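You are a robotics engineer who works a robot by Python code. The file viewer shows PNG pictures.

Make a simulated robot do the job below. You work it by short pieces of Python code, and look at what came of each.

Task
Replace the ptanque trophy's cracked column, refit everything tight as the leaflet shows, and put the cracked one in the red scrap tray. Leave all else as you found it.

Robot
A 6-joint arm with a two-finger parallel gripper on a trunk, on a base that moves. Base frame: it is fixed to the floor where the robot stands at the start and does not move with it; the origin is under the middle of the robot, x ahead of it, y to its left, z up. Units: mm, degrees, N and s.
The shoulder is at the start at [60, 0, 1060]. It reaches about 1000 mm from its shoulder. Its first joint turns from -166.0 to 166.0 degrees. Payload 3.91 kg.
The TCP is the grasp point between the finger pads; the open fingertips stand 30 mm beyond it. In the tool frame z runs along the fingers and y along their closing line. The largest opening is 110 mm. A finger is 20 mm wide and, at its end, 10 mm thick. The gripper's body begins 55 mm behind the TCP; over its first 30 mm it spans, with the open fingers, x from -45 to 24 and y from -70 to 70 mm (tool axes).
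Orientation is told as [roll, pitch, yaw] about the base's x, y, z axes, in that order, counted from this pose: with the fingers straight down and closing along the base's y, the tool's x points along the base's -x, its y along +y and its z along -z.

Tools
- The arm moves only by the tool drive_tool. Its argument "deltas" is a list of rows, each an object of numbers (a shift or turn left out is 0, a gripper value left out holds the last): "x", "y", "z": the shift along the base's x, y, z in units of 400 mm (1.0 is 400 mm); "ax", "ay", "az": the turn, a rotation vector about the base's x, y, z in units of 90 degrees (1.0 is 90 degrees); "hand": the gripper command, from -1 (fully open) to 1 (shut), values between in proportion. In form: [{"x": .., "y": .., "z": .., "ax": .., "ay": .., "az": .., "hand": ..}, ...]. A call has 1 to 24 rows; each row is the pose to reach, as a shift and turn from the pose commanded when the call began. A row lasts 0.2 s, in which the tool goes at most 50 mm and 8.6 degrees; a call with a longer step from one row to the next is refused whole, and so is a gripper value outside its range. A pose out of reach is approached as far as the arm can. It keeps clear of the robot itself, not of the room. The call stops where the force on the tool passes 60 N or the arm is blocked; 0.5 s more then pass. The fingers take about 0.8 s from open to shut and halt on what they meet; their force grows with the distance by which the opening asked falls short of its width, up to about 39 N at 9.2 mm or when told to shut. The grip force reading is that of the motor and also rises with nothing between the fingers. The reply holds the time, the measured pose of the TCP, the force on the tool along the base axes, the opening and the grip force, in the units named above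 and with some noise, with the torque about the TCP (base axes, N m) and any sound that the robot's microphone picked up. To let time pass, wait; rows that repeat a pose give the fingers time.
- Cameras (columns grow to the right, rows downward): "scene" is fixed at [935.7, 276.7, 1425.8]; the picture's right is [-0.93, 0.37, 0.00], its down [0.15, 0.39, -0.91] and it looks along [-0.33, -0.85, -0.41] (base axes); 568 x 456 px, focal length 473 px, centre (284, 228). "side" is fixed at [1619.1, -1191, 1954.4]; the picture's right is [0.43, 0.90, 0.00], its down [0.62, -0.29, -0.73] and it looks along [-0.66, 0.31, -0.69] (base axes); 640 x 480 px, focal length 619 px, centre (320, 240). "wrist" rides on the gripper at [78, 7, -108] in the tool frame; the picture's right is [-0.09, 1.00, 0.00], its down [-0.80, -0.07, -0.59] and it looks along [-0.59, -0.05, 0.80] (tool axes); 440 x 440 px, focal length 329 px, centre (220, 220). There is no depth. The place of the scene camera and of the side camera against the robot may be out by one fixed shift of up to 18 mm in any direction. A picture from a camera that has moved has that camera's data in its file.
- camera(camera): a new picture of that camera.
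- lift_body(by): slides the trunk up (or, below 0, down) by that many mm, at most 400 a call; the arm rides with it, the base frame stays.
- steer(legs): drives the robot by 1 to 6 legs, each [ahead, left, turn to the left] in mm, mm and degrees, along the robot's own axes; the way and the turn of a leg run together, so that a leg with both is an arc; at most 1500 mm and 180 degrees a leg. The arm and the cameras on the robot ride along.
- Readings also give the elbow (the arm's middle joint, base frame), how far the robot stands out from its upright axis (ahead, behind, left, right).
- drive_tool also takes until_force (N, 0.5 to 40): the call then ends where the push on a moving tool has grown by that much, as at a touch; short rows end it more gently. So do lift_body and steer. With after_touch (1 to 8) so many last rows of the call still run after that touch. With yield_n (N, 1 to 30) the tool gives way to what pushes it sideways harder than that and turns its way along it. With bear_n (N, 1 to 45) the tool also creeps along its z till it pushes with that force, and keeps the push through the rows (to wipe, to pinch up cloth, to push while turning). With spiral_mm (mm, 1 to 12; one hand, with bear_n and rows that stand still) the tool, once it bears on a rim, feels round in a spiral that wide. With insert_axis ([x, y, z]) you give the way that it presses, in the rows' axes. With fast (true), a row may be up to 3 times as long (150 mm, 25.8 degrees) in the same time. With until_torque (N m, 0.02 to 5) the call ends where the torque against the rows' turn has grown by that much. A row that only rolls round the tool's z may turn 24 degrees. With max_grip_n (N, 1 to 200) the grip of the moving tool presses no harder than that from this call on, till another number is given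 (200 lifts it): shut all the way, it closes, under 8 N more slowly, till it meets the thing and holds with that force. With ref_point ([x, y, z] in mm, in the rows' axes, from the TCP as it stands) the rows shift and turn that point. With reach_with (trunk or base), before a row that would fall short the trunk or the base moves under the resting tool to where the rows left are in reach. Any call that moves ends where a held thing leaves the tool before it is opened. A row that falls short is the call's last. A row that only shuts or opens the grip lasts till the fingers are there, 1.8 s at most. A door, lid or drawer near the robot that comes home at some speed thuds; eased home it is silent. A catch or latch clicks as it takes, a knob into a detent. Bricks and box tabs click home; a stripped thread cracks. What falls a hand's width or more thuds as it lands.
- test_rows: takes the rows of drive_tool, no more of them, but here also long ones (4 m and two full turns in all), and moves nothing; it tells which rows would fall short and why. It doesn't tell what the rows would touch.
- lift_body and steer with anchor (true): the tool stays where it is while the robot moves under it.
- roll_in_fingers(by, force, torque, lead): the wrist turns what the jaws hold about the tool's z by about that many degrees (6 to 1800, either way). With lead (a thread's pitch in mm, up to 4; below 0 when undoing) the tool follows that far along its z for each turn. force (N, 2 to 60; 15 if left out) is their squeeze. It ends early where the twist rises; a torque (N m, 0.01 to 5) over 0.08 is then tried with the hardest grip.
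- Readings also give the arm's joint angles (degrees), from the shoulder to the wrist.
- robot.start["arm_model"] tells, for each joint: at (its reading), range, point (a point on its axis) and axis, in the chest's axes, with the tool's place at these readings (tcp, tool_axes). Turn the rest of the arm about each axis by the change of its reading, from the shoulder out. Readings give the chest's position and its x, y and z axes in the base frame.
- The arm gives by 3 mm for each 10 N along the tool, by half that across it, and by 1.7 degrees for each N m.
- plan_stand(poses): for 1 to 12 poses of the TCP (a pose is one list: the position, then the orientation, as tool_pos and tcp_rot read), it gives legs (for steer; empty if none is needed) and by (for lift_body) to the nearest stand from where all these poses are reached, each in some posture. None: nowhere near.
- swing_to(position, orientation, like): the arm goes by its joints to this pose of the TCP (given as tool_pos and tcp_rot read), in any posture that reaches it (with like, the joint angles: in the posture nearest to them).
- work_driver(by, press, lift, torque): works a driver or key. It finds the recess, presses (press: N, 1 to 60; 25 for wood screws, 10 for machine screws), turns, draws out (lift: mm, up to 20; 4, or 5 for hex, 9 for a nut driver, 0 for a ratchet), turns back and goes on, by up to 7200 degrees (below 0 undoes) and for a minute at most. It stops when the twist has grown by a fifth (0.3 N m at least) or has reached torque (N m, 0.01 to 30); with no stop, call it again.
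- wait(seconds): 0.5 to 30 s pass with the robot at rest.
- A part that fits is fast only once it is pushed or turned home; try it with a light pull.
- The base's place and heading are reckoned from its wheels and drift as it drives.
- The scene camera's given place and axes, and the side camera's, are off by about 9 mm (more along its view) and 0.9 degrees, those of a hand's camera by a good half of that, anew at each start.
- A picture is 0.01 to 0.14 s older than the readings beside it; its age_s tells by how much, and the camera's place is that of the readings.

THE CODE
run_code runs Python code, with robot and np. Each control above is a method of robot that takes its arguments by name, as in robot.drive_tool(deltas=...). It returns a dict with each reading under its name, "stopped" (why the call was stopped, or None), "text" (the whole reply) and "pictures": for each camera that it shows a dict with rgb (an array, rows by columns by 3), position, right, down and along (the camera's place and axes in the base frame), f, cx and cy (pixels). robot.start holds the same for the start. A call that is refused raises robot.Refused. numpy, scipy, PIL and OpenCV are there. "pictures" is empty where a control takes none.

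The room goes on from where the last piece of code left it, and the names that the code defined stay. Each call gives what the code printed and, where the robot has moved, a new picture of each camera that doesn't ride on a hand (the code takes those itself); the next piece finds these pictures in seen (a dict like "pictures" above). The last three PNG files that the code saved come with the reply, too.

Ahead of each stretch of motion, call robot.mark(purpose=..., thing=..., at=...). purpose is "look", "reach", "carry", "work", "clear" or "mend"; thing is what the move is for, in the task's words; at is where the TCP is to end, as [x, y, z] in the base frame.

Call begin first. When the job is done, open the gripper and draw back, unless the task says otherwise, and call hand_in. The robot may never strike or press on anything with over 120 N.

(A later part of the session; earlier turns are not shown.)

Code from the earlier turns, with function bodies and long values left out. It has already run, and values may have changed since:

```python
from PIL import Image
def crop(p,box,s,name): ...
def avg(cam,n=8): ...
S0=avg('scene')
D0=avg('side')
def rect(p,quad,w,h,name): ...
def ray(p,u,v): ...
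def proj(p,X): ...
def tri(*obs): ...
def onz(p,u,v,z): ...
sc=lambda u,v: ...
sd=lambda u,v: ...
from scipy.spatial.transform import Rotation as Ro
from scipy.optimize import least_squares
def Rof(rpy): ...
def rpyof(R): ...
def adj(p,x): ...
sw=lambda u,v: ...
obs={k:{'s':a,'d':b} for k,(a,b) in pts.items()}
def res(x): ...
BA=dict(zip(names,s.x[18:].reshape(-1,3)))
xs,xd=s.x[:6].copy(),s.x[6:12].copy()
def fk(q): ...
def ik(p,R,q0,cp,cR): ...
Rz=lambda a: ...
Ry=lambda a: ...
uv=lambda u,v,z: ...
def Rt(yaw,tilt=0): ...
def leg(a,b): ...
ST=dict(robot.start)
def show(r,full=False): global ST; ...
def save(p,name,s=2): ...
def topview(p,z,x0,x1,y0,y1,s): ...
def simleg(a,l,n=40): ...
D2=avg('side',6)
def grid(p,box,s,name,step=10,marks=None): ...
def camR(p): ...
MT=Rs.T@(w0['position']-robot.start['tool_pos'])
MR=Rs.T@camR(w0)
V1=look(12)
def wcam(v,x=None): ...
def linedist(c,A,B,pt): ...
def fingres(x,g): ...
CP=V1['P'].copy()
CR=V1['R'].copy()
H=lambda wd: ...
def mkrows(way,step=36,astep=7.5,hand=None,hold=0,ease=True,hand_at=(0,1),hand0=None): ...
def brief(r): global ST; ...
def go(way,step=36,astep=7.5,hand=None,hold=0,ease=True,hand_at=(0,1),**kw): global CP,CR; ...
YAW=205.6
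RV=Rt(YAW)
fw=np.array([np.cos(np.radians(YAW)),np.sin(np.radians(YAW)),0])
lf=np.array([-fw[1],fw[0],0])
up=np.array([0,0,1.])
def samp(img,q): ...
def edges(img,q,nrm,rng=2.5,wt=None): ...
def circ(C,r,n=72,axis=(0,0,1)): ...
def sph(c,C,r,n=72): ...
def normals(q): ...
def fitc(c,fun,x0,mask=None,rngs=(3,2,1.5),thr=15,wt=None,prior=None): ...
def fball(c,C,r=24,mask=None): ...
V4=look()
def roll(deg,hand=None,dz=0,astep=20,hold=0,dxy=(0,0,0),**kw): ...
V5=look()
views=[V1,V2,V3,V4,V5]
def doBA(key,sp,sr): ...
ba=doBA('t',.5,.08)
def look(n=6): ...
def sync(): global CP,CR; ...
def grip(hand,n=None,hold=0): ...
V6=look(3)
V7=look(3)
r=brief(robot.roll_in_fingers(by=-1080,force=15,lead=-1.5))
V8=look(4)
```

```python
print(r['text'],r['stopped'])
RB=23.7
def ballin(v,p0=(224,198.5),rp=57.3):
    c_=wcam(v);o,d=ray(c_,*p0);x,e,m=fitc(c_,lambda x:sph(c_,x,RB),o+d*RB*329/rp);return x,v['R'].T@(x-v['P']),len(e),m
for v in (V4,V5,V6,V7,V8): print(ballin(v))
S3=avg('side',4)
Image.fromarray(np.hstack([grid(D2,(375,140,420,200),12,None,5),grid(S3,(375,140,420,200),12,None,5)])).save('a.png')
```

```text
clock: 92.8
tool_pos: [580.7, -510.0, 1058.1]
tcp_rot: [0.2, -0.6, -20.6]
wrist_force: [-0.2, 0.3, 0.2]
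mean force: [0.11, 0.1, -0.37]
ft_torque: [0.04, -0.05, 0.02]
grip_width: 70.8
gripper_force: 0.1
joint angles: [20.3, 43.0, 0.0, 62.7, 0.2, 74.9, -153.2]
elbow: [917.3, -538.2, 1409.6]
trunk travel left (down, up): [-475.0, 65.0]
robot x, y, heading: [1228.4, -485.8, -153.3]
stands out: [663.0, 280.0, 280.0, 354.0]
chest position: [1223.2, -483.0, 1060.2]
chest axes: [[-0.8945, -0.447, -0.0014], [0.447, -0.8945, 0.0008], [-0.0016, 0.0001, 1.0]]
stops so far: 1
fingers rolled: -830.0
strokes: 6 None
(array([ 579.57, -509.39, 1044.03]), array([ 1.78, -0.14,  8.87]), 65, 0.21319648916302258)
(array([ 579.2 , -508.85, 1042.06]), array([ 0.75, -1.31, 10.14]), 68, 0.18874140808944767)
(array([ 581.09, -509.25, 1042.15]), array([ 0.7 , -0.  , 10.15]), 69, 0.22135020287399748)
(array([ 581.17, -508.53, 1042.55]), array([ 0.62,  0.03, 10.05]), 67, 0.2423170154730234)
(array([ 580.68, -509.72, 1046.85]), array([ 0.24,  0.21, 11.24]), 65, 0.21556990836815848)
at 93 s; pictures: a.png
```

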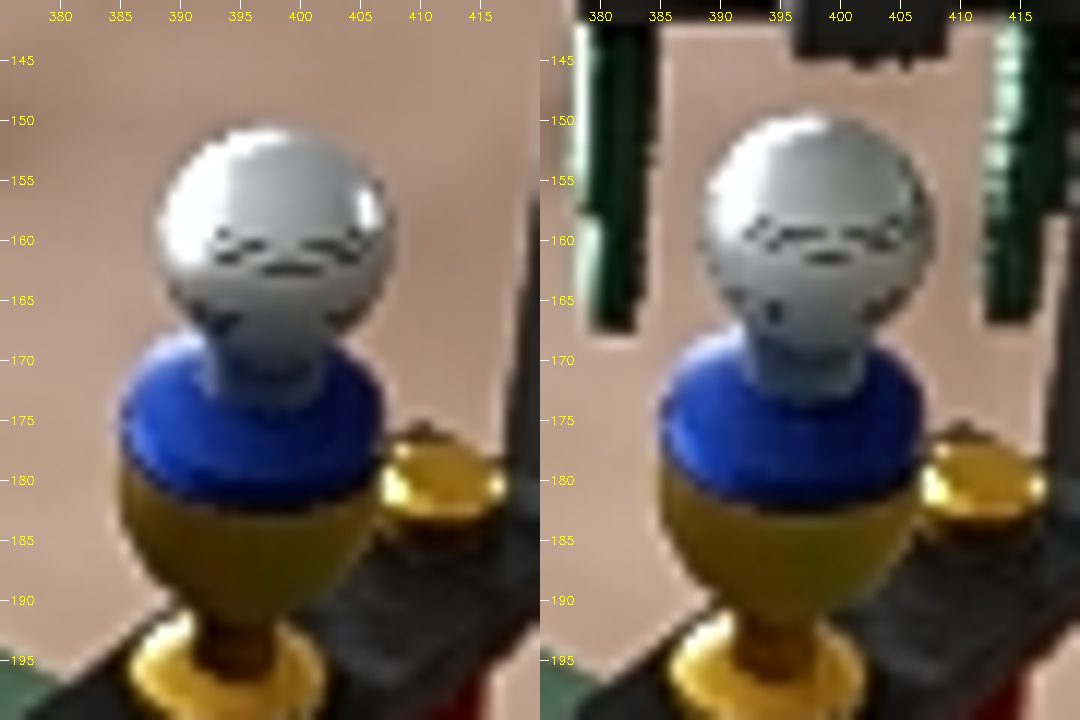

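```python
r=brief(robot.roll_in_fingers(by=-1080,force=15,lead=-1.5));sync()
V9=look(4);print(ballin(V9))
Image.fromarray(V9['rgb']).resize((880,880)).save('a.png')
grid(avg('scene',4),(265,170,355,310),7,'b.png')
```

```text
t 138.7 pos [578.1, -508.6, 1063.9] rot [0.7, -1.2, -20.5] F [0.1, -1.2, -1.4] T [0.02, 0.05, -0.02] w 46.7 gf 13.1 q [20.3, 43.1, 0.0, 61.4, -0.2, 76.9, -153.2]
    fingers rolled: -540.0 | strokes: 4 | stopped: it has come off its thread and is still held
(array([ 578.68, -508.63, 1052.45]), array([-0.31,  0.03, 11.46]), 69, 0.2577866371098877)
at 139 s; pictures: scene, side, a.png, b.png
```

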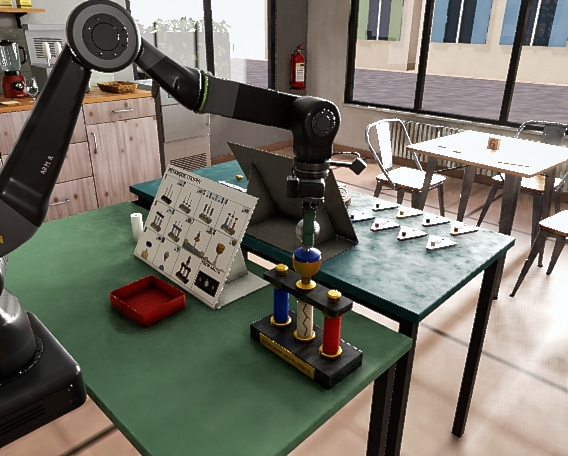

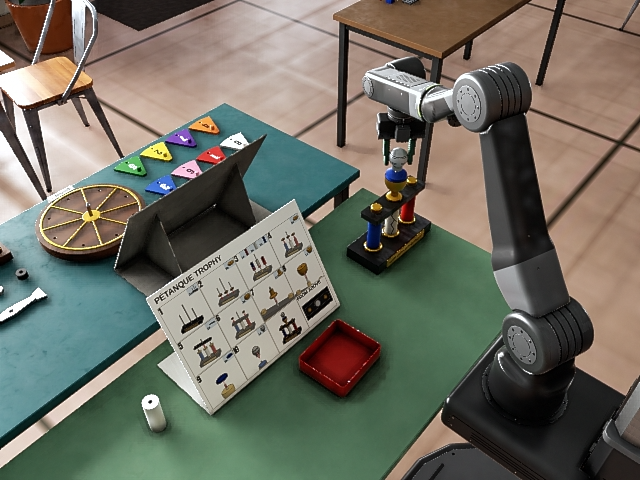

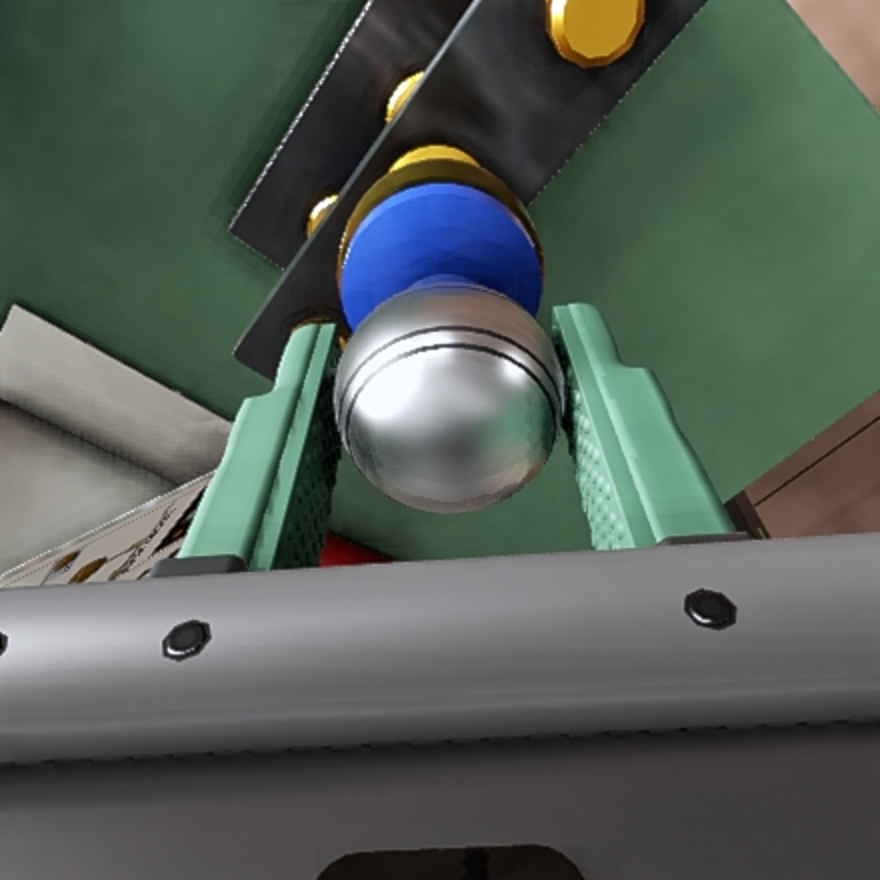

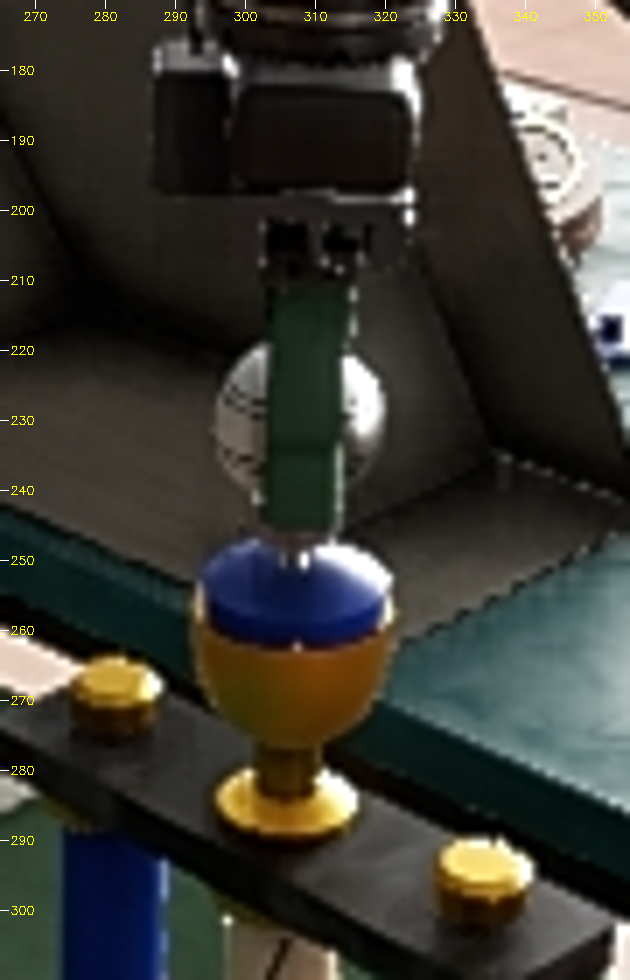

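```python
AX=np.array([579.9,-509.3,0])
def TP(f,l,z): return AX+fw*f+lf*l+up*z
def tf(P): d=np.array(P)-AX;return np.array([d@fw,d@lf,d[2]])
PARK=dict(ball=(-275,-95),lid=(-195,-95),cup=(-195,0),stem=(-118,-95),nutR=(-118,-25),nutB=(-118,30))
def yawof(R): return rpyof(R)[2]
def wrap(a): return (a+180)%360-180
robot.mark(purpose='carry',thing="trophy's ball (set aside on the table)",at=TP(*PARK['ball'],802).tolist())
Rb=Rz(wrap(YAW-yawof(CR)))@CR
Rb=Ro.from_matrix([Rb,RV]).mean().as_matrix()
Rmid=Ro.from_rotvec(.3*Ro.from_matrix(Rb@CR.T).as_rotvec()).as_matrix()@CR
way=[(CP+up*22,None),(TP(-90,-30,1080),Rmid),(TP(*PARK['ball'],815),Rb)]
rows,_=mkrows(way,astep=8);print(len(rows),robot.test_rows(deltas=rows)['text'])
go(way,astep=8)
V10=look(4);print(ballin(V10));Image.fromarray(V10['rgb']).resize((880,880)).save('a.png')
grid(avg('scene',4),(130,290,300,456),6,'b.png')
```

```text
19 every row is in reach
t 143.0 pos [788.8, -303.9, 814.6] rot [0.4, -0.4, -154.2] F [0.1, 0.3, -0.6] T [-0.05, 0.0, -0.01] w 46.6 gf 30.4 q [46.4, 52.1, 0.0, 100.5, 1.2, 27.4, -46.7]
    joints allow a turn about the tool's z of: [220.0, -120.0]
(array([ 787.5 , -304.5 ,  802.08]), array([-1.34, -0.11, 12.53]), 67, 0.38305725868246715)
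at 143 s; pictures: scene, side, a.png, b.png
```

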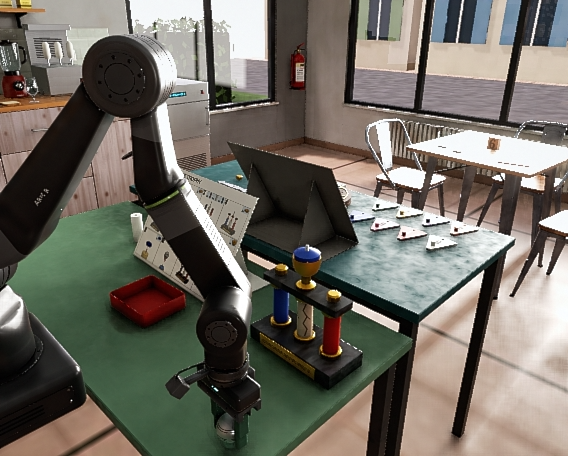

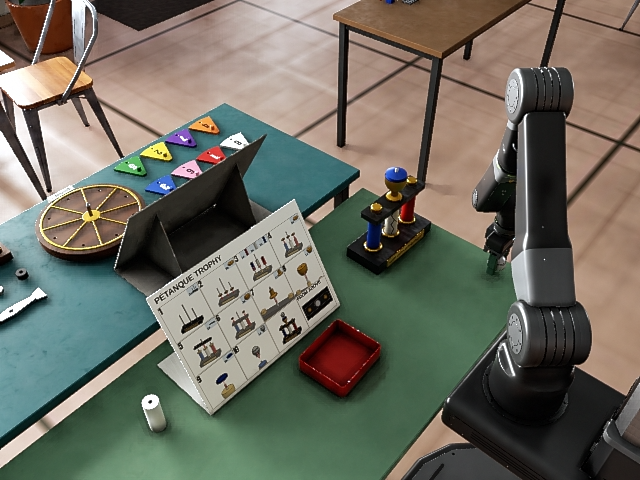

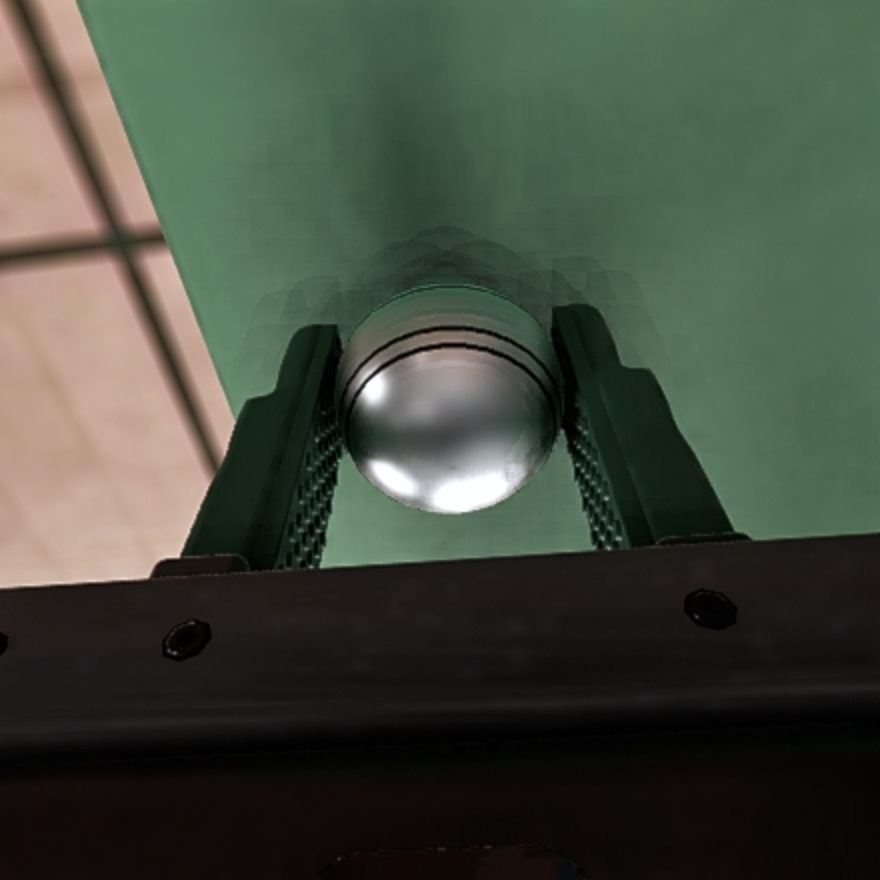

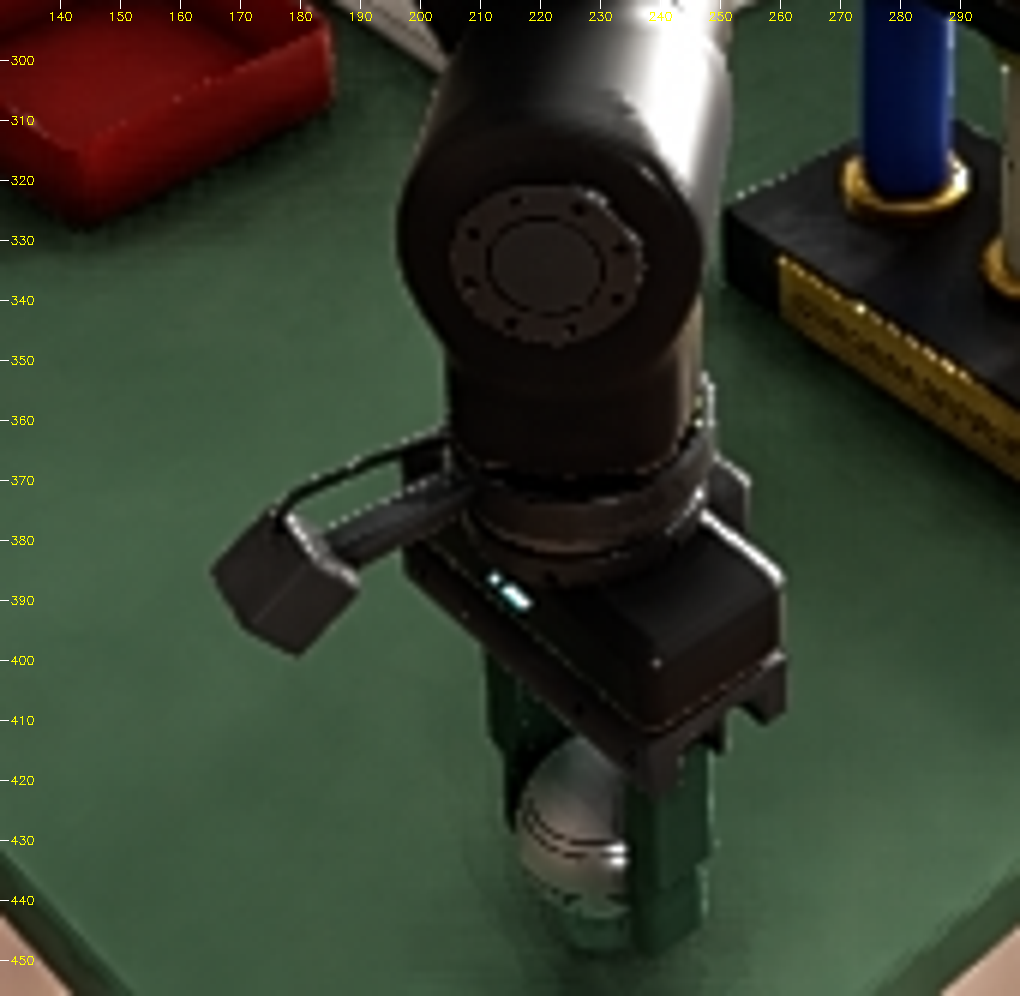

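```python
def touch(dist,step=1.5,F=2.5,d=(0,0,-1),**kw):
    return go([(CP+np.array(d,float)*dist,None)],step=step,ease=False,until_force=F,**kw)
r=touch(22,1.5,2.5)
```

```text
t 145.2 pos [786.8, -304.9, 806.7] rot [0.4, -0.4, -154.1] F [0.4, 0.1, -1.1] T [0.04, -0.03, -0.01] w 46.6 gf 29.6 q [46.2, 53.3, 0.0, 100.2, 1.3, 26.4, -46.7]
    joints allow a turn about the tool's z of: [220.0, -120.0] | stopped in row 9: the force on the tool changed by as much as was asked; the commanded pose now lies on the row's line, as far along as the tool got
at 145 s; pictures: scene, side
```

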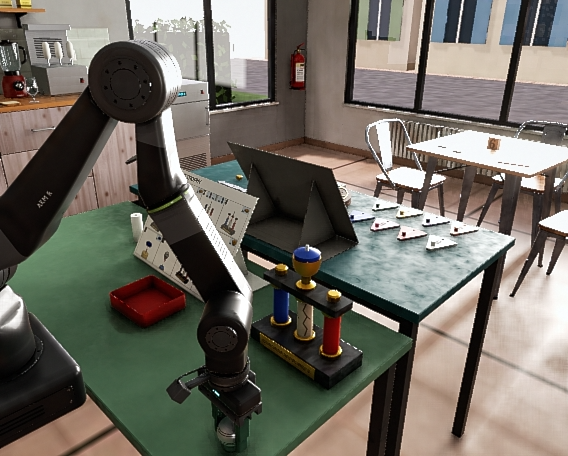

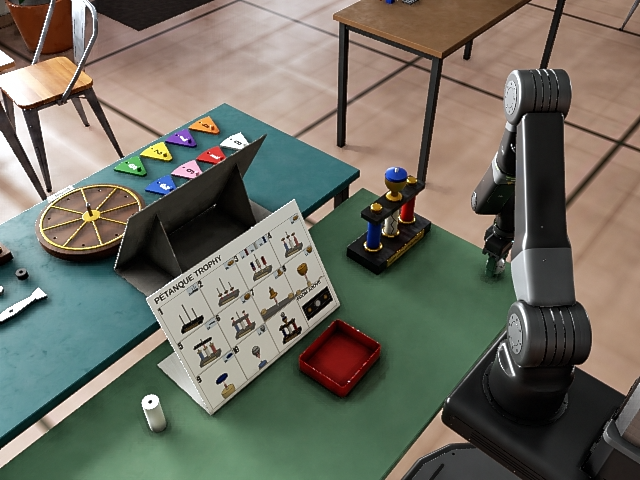

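```python
r=go([(CP-up*2,None)],hold=2)
```

```text
t 145.8 pos [786.9, -304.8, 806.6] rot [0.5, -0.5, -154.1] F [-0.1, -0.5, 5.2] T [-0.07, 0.04, -0.02] w 46.6 gf 30.0 q [46.3, 53.4, 0.0, 100.1, 1.6, 26.4, -47.1]
    mean force: [0.46, -0.49, 4.7] | joints allow a turn about the tool's z of: [220.0, -120.0]
at 146 s; pictures: scene, side
```

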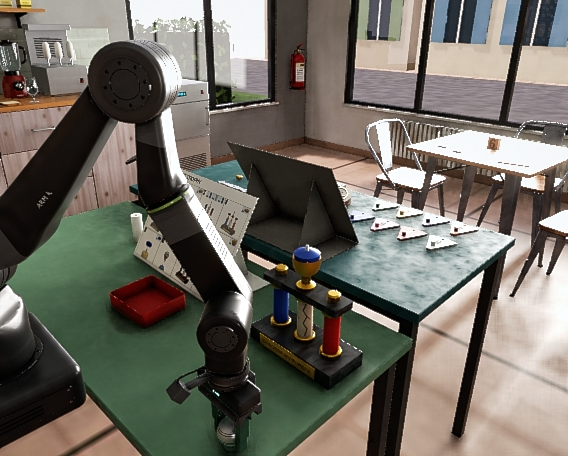

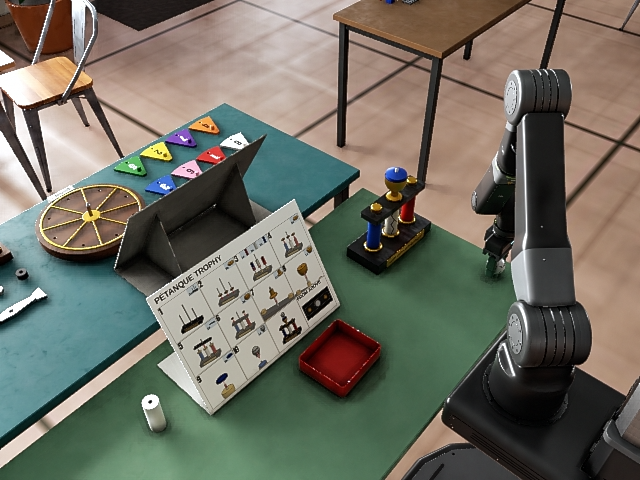

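```python
REC={}
robot.mark(purpose='clear',thing="trophy's ball",at=(CP+up*60).tolist())
grip(H(64))
REC['ball_park']=look(4);print(ballin(REC['ball_park']))
robot.mark(purpose='reach',thing="trophy's blue lid",at=TP(0,0,1025).tolist())
go([(CP+up*55,None),(TP(-130,-30,1060),RV),(TP(0,0,1075),RV)],hand=H(72),hand_at=(.3,1))
V11=look();S4=avg('scene',6);D4=avg('side',6)
grid(V11,(60,0,380,290),3.5,'a.png')
grid(S4,(265,205,355,320),10,'b.png',5)
grid(D4,(365,140,430,230),12,'c.png',5)
```

```text
t 147.2 pos [786.7, -305.2, 806.3] rot [0.5, -0.4, -154.2] F [-0.4, 0.5, -0.4] T [-0.01, -0.01, -0.02] w 64.6 gf 0.1 q [46.2, 53.4, 0.0, 100.1, 1.3, 26.5, -46.6]
    mean force: [-0.26, 0.0, -0.33] | joints allow a turn about the tool's z of: [220.0, -120.0]
(array([ 786.57, -304.97,  794.48]), array([ 0.07, -0.37, 11.82]), 69, 0.14789973142650256)
t 150.5 pos [579.6, -511.2, 1073.5] rot [0.1, 0.1, -154.7] F [-0.7, 0.6, -0.2] T [-0.01, 0.01, 0.02] w 72.4 gf 0.0 q [20.2, 41.7, 0.0, 62.1, 0.1, 76.2, -19.0]
    joints allow a turn about the tool's z of: [190.0, -150.0]
at 150 s; pictures: scene, side, a.png, b.png, c.png
```

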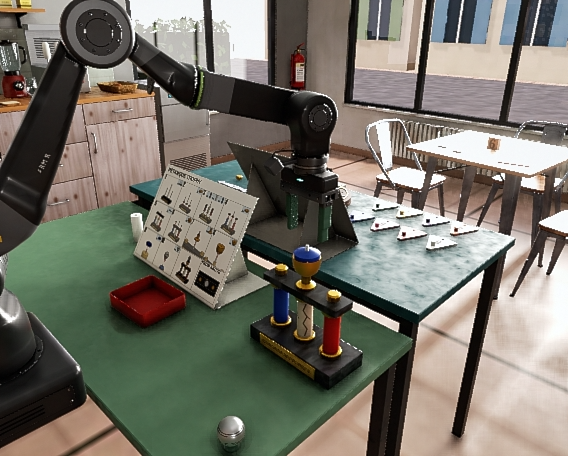

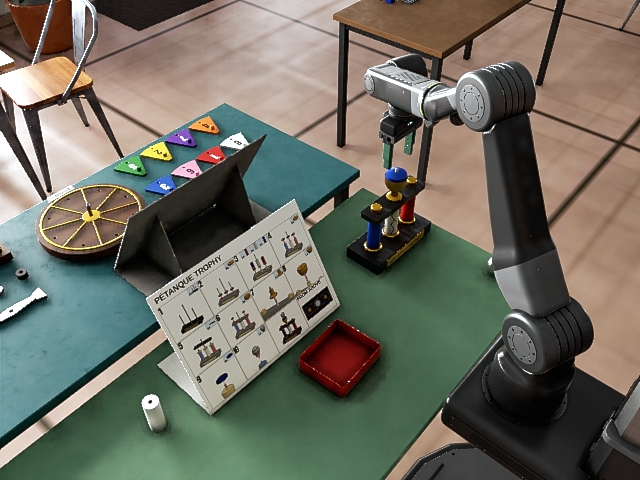

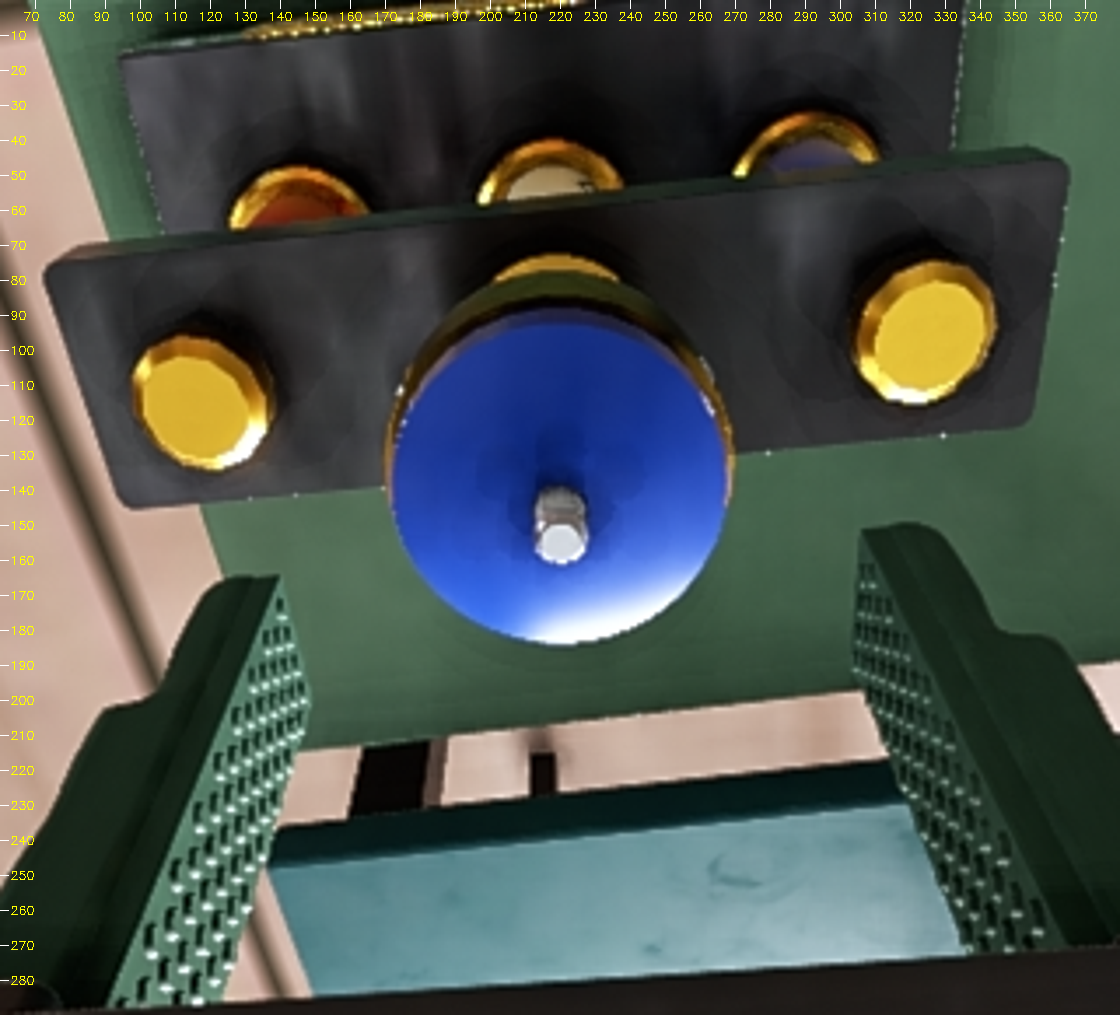

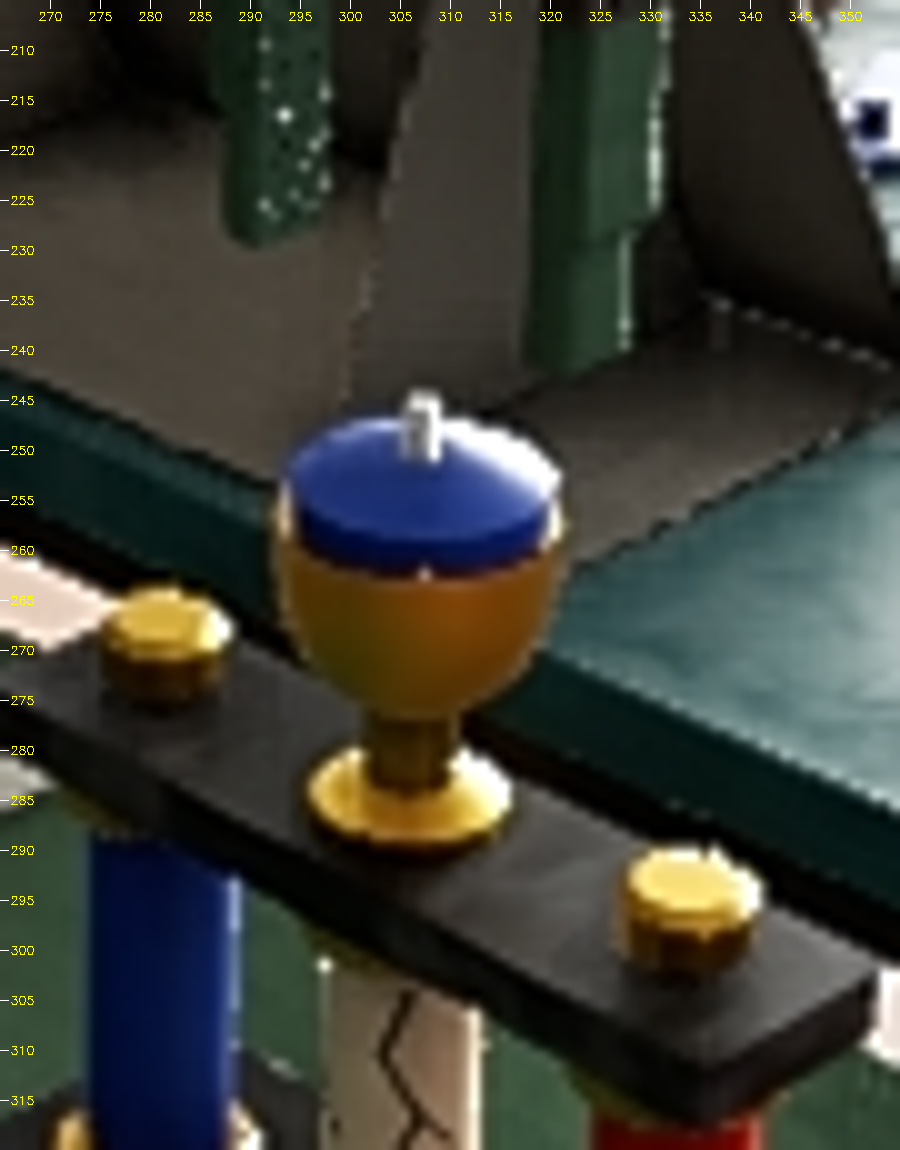

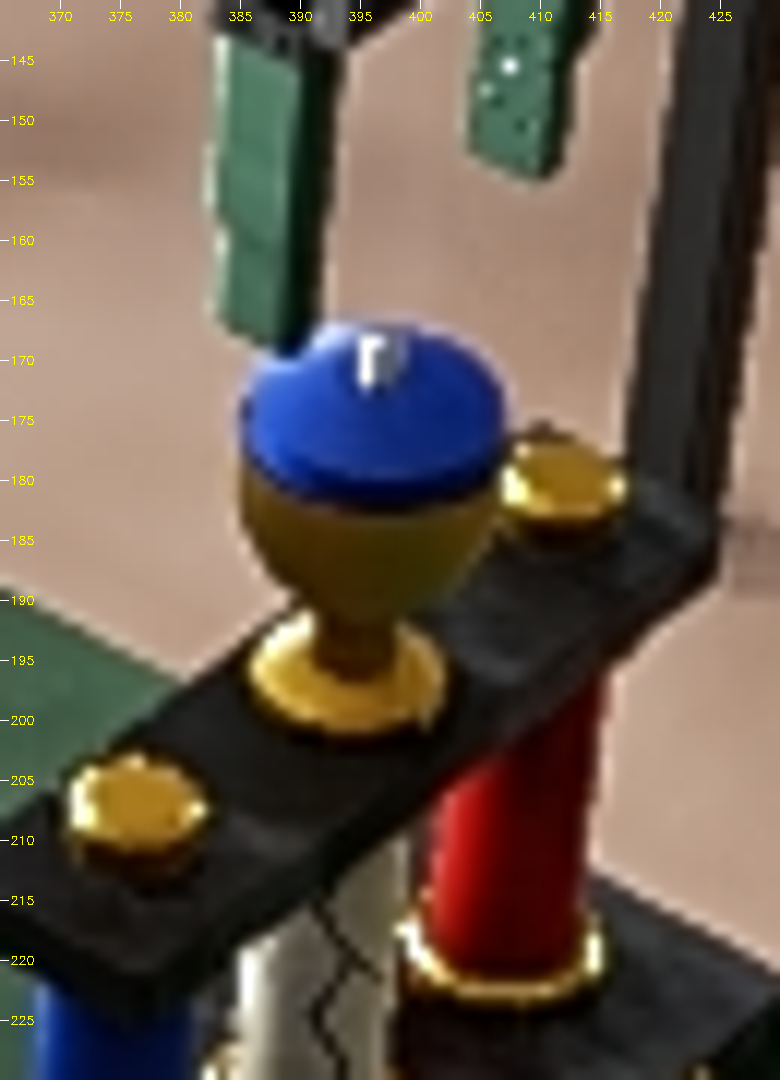

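```python
def tips(v,wd): return [v['P']+v['R']@np.array([0,sy*(wd/2+5),30]) for sy in(-1,1)]
t1=tips(V1,110);t11=tips(V11,72.4)
KS=[([579.9,-509.3,1042.3],(307,234.4),.4),([786.6,-305,795],(231.3,429.8),1.),(ba[2]['nutR']-[0,0,.8],(334.0,293.6),.5),(ba[2]['nutB']-[0,0,.8],(281.5,267.2),.5),(t1[0],(223,189.5),1.),(t1[1],(180.5,173.5),1.),(t11[0],(322.7,240.3),.7),(t11[1],(292.5,227.8),.7),(ba[2]['bfr']+[0,0,2],sc(495,855),1),(ba[2]['bfl']+[0,0,2],sc(102,597),1)]
KD=[([579.9,-509.3,1042.3],(397.9,160.4),.4),(ba[2]['nutR']-[0,0,.8],(411.9,179.7),.5),(ba[2]['nutB']-[0,0,.8],(376.3,206.5),.5),(t1[0],(478.3,145),1.),(t1[1],(446.5,170.3),1.),(t11[0],(407.7,153.2),.7),(t11[1],(387.3,167.5),.7),(ba[2]['bfr']+[0,0,2],sd(770,703),1),(ba[2]['bfl']+[0,0,2],sd(342,1050),1)]
def reg(p,x,g):
    q=adj(p,x);M=Rz(g[3]);q['position']=M@(q['position']-[573,-474,0])+[573,-474,0]+g[:3]
    for k in('right','down','along'): q[k]=M@q[k]
    return q
sh=[n for n in obs if 's' in obs[n] and 'd' in obs[n]]
def f(z):
    a,b=reg(S0,z[:6],z[12:16]),reg(D0,z[6:12],z[12:16]);r=[]
    for c_,K in((a,KS),(b,KD)):
        for X,u_,s_ in K: r+=list((proj(c_,X)-u_)/s_)
    for n,Y in zip(sh,z[16:].reshape(-1,3)): r+=list((proj(a,Y)-obs[n]['s'])/1.)+list((proj(b,Y)-obs[n]['d'])/1.)
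    r+=list((z[:3]-xs[:3])/6)+list((z[3:6]-xs[3:])/.3)+list((z[6:9]-xd[:3])/6)+list((z[9:12]-xd[3:])/.3)
    return np.array(r)
s3=least_squares(f,np.r_[xs,xd,7,-35,0,4.4,np.ravel([BA[n] for n in sh])],loss='soft_l1');z=s3.x;print(z[:16],s3.cost,s3.fun[:38])
GS=lambda p:reg(p,z[:6],z[12:16]);GD=lambda p:reg(p,z[6:12],z[12:16])
ZREG=z[:16].copy()
GS=lambda p:reg(p,ZREG[:6],ZREG[12:16]);GD=lambda p:reg(p,ZREG[6:12],ZREG[12:16])
for n,Y in zip(sh,z[16:].reshape(-1,3)): print(n,Y,tf(Y))
cS=GS(S4)
def zat(c_,xy,vpix,r=0):
    d=c_['position']-xy;d[2]=0;d/=np.linalg.norm(d);zs=np.arange(740,1100,.1);Q=np.array(xy)*[1,1,0]+d*r+zs[:,None]*up
    return zs[np.abs(proj(c_,Q)[:,1]-vpix).argmin()]
for n,vp,r_ in [('rodtop',245.0,0),('lidtop',251.3,4),('lidrimtop',258.7,26),('lidrimtop_back',246.7,-26),('lidbot',262.7,26),('cupbot',277,10),('neckbot',284.2,8.5),('footrimtop',289.6,20),('footbot',291.5,20)]: print(n,zat(cS,AX.copy(),vp,r_))
c_=wcam(V11)
x,e,m=fitc(c_,lambda x:circ([x[0],x[1],1001],x[2]),[*onz(c_,220,137,1001)[:2],26],mask=lambda q:q[:,1]>135);print('lid',x,m,len(e))
print(onz(c_,220.5,155,1017),onz(c_,220,145,1007))
```

```text
[  4.78  24.1    9.04  -0.77   0.69  -0.55  -2.54   0.93 -10.1    0.44   0.1   -0.09   4.88 -34.8   -5.12   4.12] 12.984769620098037 [ 0.34  1.09 -0.11  0.27 -1.26 -2.06 -0.23 -1.67 -0.21  0.34  0.64  0.36 -0.7   0.14  0.01 -0.07  0.73  1.26  0.69  0.6   0.83  0.43 -0.17 -0.44 -0.13 -1.31 -0.22 -0.23
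  0.23 -0.88  0.08  0.16 -0.41 -0.04 -0.41  0.11 -0.71  1.21]
ball [ 579.8  -510.24 1042.91] [   0.5     0.81 1042.91]
nutB [ 612.64 -576.2   940.09] [ -0.62  74.48 940.09]
nutR [ 547.06 -441.53  939.62] [  0.33 -75.3  939.62]
ringB [ 612.57 -575.68  803.56] [ -0.79  73.98 803.56]
ringW [ 580.16 -507.73  802.76] [ -0.91  -1.3  802.76]
ringR [ 547.37 -440.03  802.75] [ -0.59 -76.52 802.75]
base_fl_top [ 679.96 -592.51  795.19] [-54.28 118.28 795.19]
base_fl_bot [ 681.08 -590.3   762.23] [-56.25 116.77 762.23]
base_fr_top [ 576.16 -379.28  794.24] [ -52.81 -118.87  794.24]
plate_fl_top [ 648.59 -590.13  925.43] [-27.02 102.58 925.43]
plate_fr_top [ 556.37 -404.54  923.94] [ -24.05 -104.64  923.94]
stemfoot [ 579.51 -509.4   928.64] [  0.4   -0.08 928.64]
spare_top [  907.96 -1209.15   850.8 ] [  6.54 772.9  850.8 ]
table_c [ 323.37 -478.73  758.37] [ 218.14 -138.41  758.37]
leaf_tr [ 607.8  -791.95 1025.2 ] [  96.97  266.96 1025.2 ]
leaf_tl [  793.02 -1165.88  1023.31] [  91.5   684.21 1023.31]
leaf_br [ 740.87 -724.32  764.28] [-52.26 263.46 764.28]
leaf_bl [  927.32 -1098.37   762.44] [-58.79 681.36 762.44]
tray0 [ 987.15 -820.78  798.92] [-232.69  456.87  798.92]
tray1 [ 914.37 -698.63  799.33] [-219.83  315.27  799.33]
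tray2 [ 809.49 -759.87  800.78] [-98.78 325.17 800.78]
tray3 [ 881.98 -881.56  801.79] [-111.58  466.24  801.79]
teal_c [-206.74 -757.48  818.16] [ 816.65 -116.07  818.16]
teal_c2 [ 320.1  -483.45  822.03] [ 223.12 -135.57  822.03]
rodtop 1019.9000000000636
lidtop 1007.8000000000609
lidrimtop 1002.4000000000597
lidrimtop_back 1003.6000000000599
lidbot 993.5000000000576
cupbot 952.2000000000482
neckbot 934.4000000000442
footrimtop 928.4000000000428
footbot 923.9000000000418
lid [ 584.56 -508.6    27.93] 0.52908459927404 16
[ 577.66 -510.7  1017.  ] [ 578.75 -510.11 1007.  ]
at 150 s; pictures: none, as the robot has not moved
```

```python
AX=np.array([579.3,-509.7,0]);ZT=760.6;ZROD=1019.7
sync()
go([(TP(0,0,1045),RV),(TP(0,0,1026),RV)],step=22,hand=H(66))
V12=look();c_=wcam(V12)
grid(V12,(100,40,350,290),4,'a.png',marks=np.r_[proj(c_,circ(TP(0,0,1003),26.5,36)),proj(c_,circ(TP(0,0,ZROD),3,12))])
S5=avg('scene',4);grid(S5,(275,215,345,300),10,'b.png',5)
```

```text
t 151.7 pos [580.0, -509.3, 1025.4] rot [-0.1, -0.1, -154.2] F [0.0, 0.3, 0.2] T [0.05, -0.02, 0.01] w 66.4 gf 0.1 q [20.3, 44.4, 0.0, 65.6, 0.0, 69.6, -19.5]
    joints allow a turn about the tool's z of: [190.0, -150.0]
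at 152 s; pictures: scene, side, a.png, b.png
```

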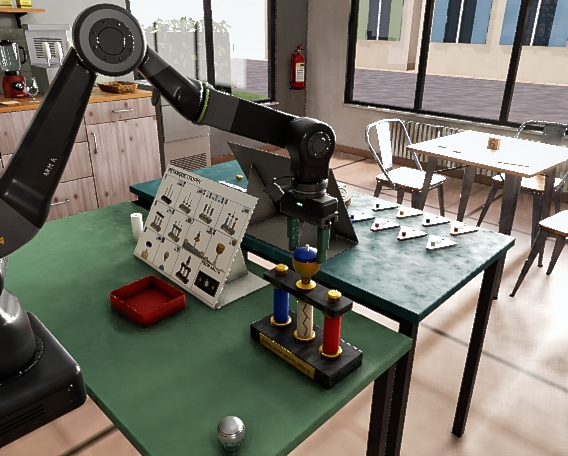

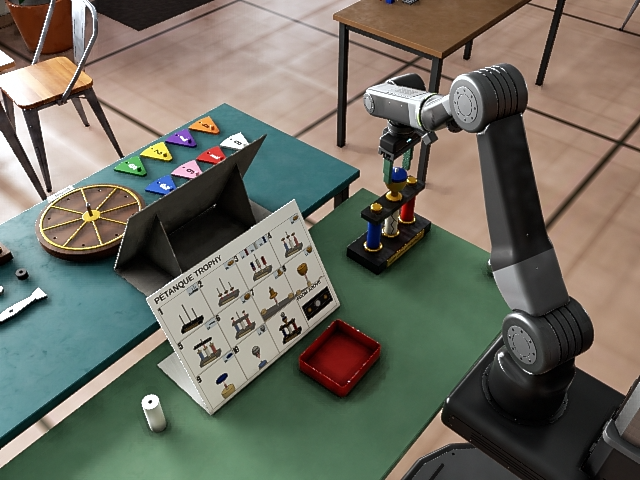

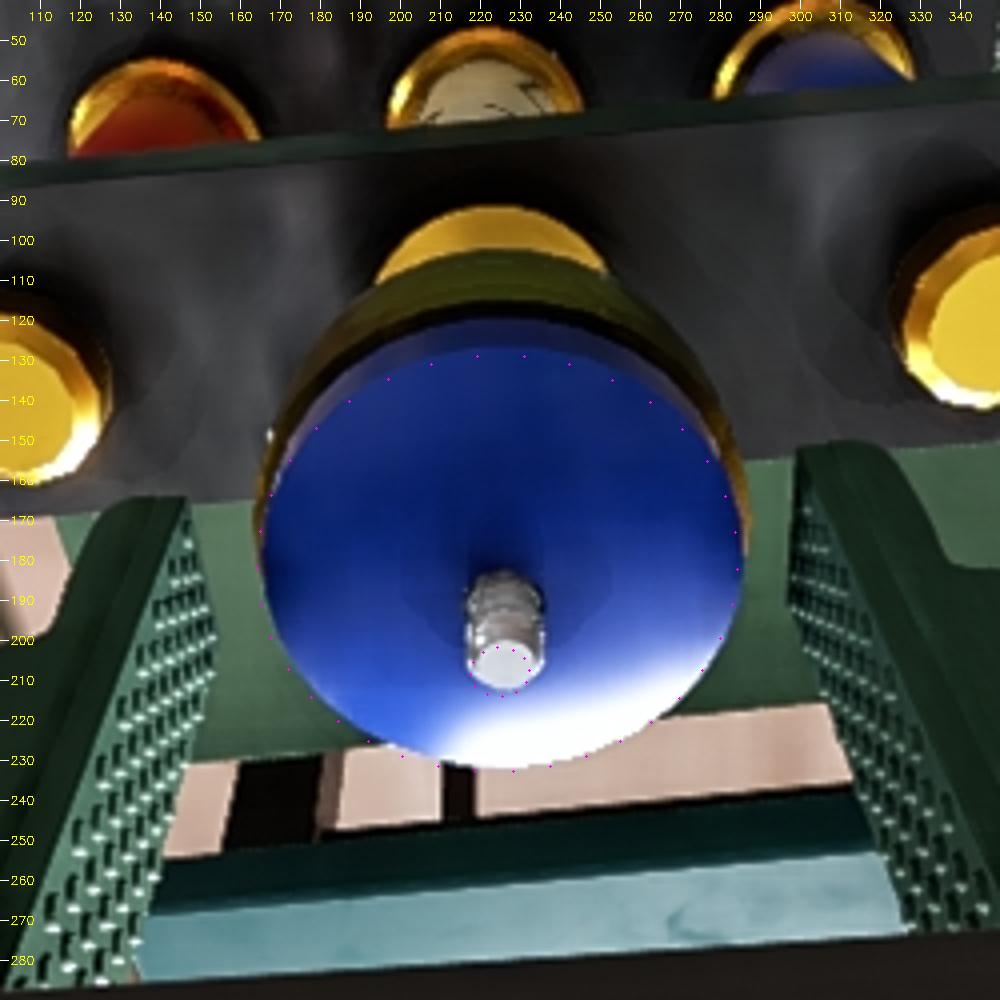

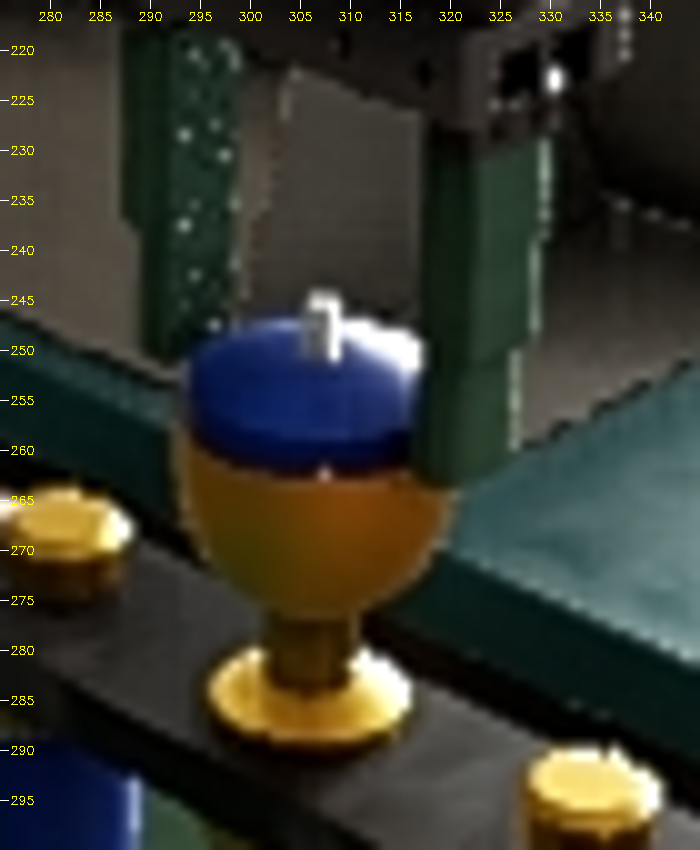

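```python
r=grip(1,15,hold=1)
REC['lid_on']=look()
robot.mark(purpose='carry',thing="trophy's blue lid (set aside on the table)",at=TP(*PARK['lid'],793).tolist())
if r['grip_width']<54:
    go([(CP+up*36,None)],step=12)
    REC['lid_off']=look()
    Image.fromarray(np.hstack([grid(REC[k],(120,60,330,270),3.3,None) for k in('lid_on','lid_off')])).save('a.png')
    grid(avg('scene',4),(275,205,345,300),10,'b.png',5)
```

```text
t 153.0 pos [580.0, -509.3, 1025.6] rot [-0.1, 0.0, -154.2] F [0.5, -0.8, -0.4] T [0.03, 0.01, 0.0] w 54.7 gf 13.5 q [20.3, 44.5, 0.0, 65.4, 0.0, 69.9, -19.6]
    mean force: [0.05, -0.02, 0.01] | joints allow a turn about the tool's z of: [190.0, -150.0]
at 153 s; pictures: scene, side
```

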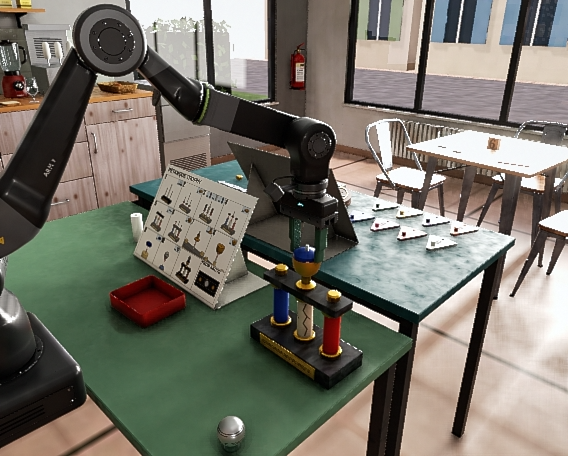

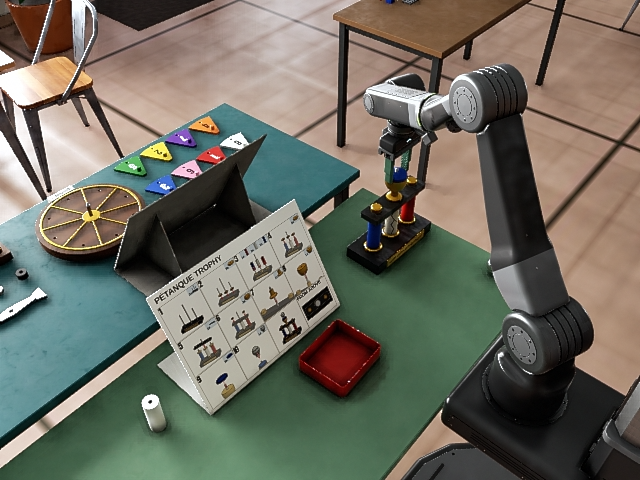

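```python
v=REC['lid_on'];c_=wcam(v)
grid(v,(140,100,310,250),7,'a.png')
for rr in (26,26.5,27,27.5,28):
    x,e,m=fitc(c_,lambda x:circ(x,rr),TP(0,0,1003),mask=lambda q:(q[:,1]>185)|((q[:,1]<150)&(abs(q[:,0]-225)<30)),rngs=(2.5,1.5),thr=8);print(rr,tf(x),m,len(e))
grid(avg('scene',4),(275,215,345,300),10,'b.png',5)
```

```text
26 [  -3.03    0.08 1006.49] 0.17693338603076086 45
26.5 [  -1.6     0.03 1004.07] 0.18423872688624082 45
27 [  -0.21   -0.04 1001.72] 0.16467598690019547 45
27.5 [  1.15  -0.12 999.42] 0.1288249356680225 46
28 [  -0.21   -0.11 1004.43] 0.2617977179619762 23
at 153 s; pictures: a.png, b.png
```

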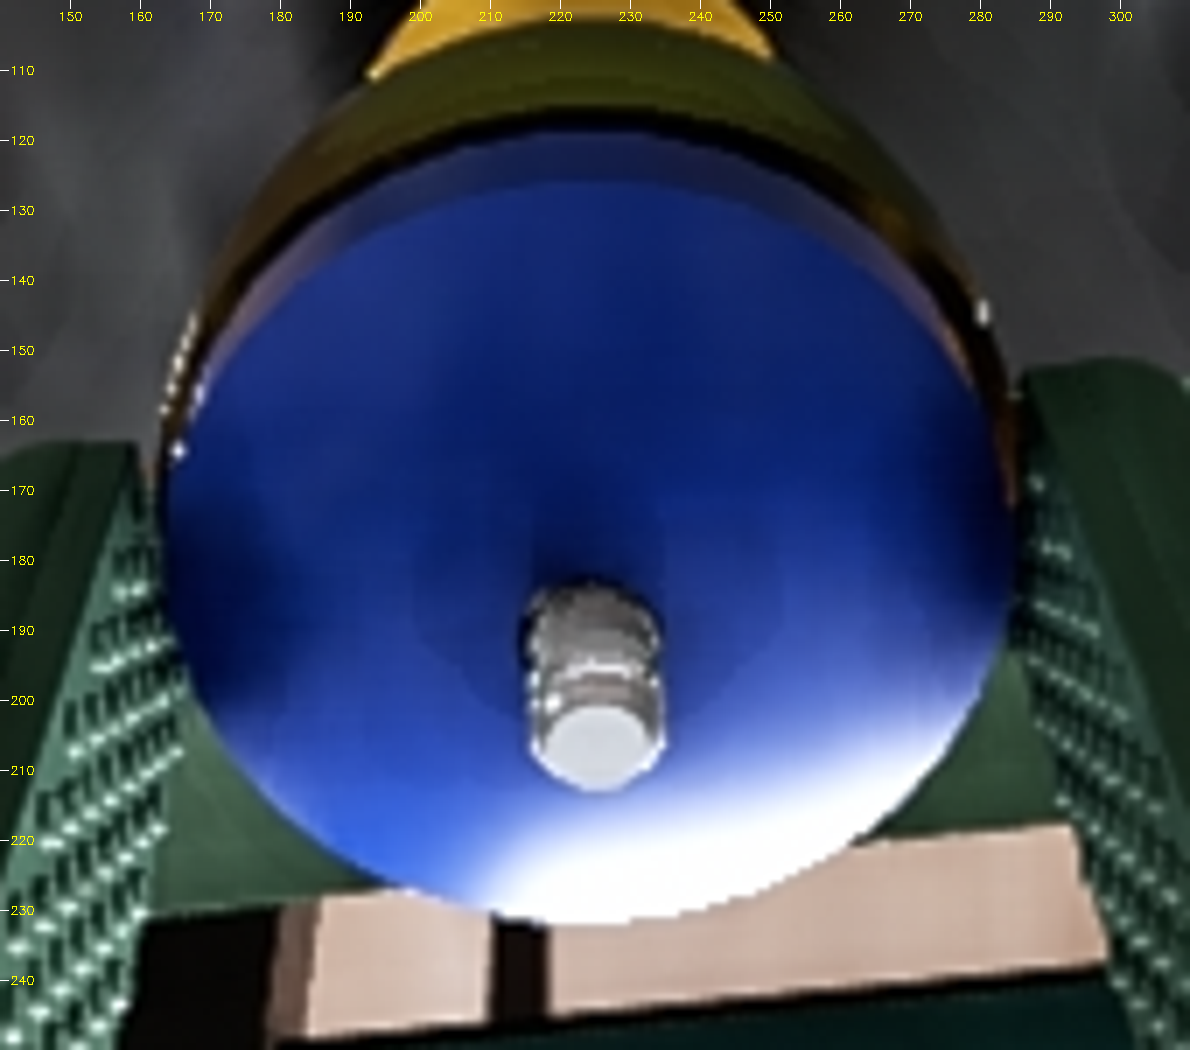

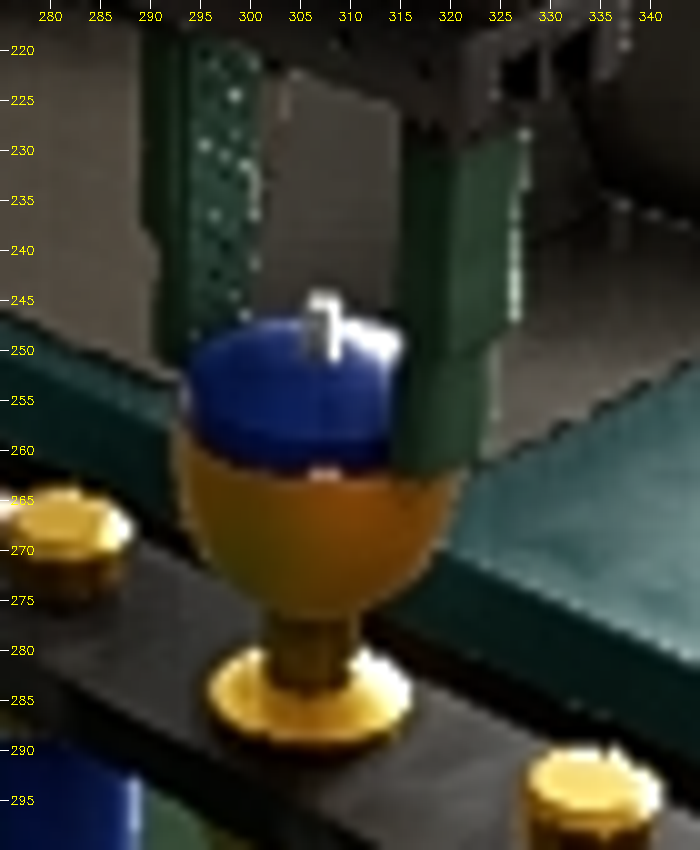

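```python
go([(CP+up*36,None)],step=12)
REC['lid_off']=look()
Image.fromarray(np.hstack([grid(REC[k],(120,60,330,270),3.3,None) for k in('lid_on','lid_off')])).save('a.png')
grid(avg('scene',4),(275,205,345,300),10,'b.png',5)
```

```text
t 154.3 pos [579.5, -509.2, 1062.3] rot [-0.1, 0.0, -154.2] F [-0.5, 0.2, -0.1] T [-0.04, -0.04, 0.0] w 54.7 gf 14.3 q [20.3, 42.4, 0.0, 62.9, 0.0, 74.6, -19.6]
    joints allow a turn about the tool's z of: [190.0, -150.0]
at 154 s; pictures: scene, side, a.png, b.png
```

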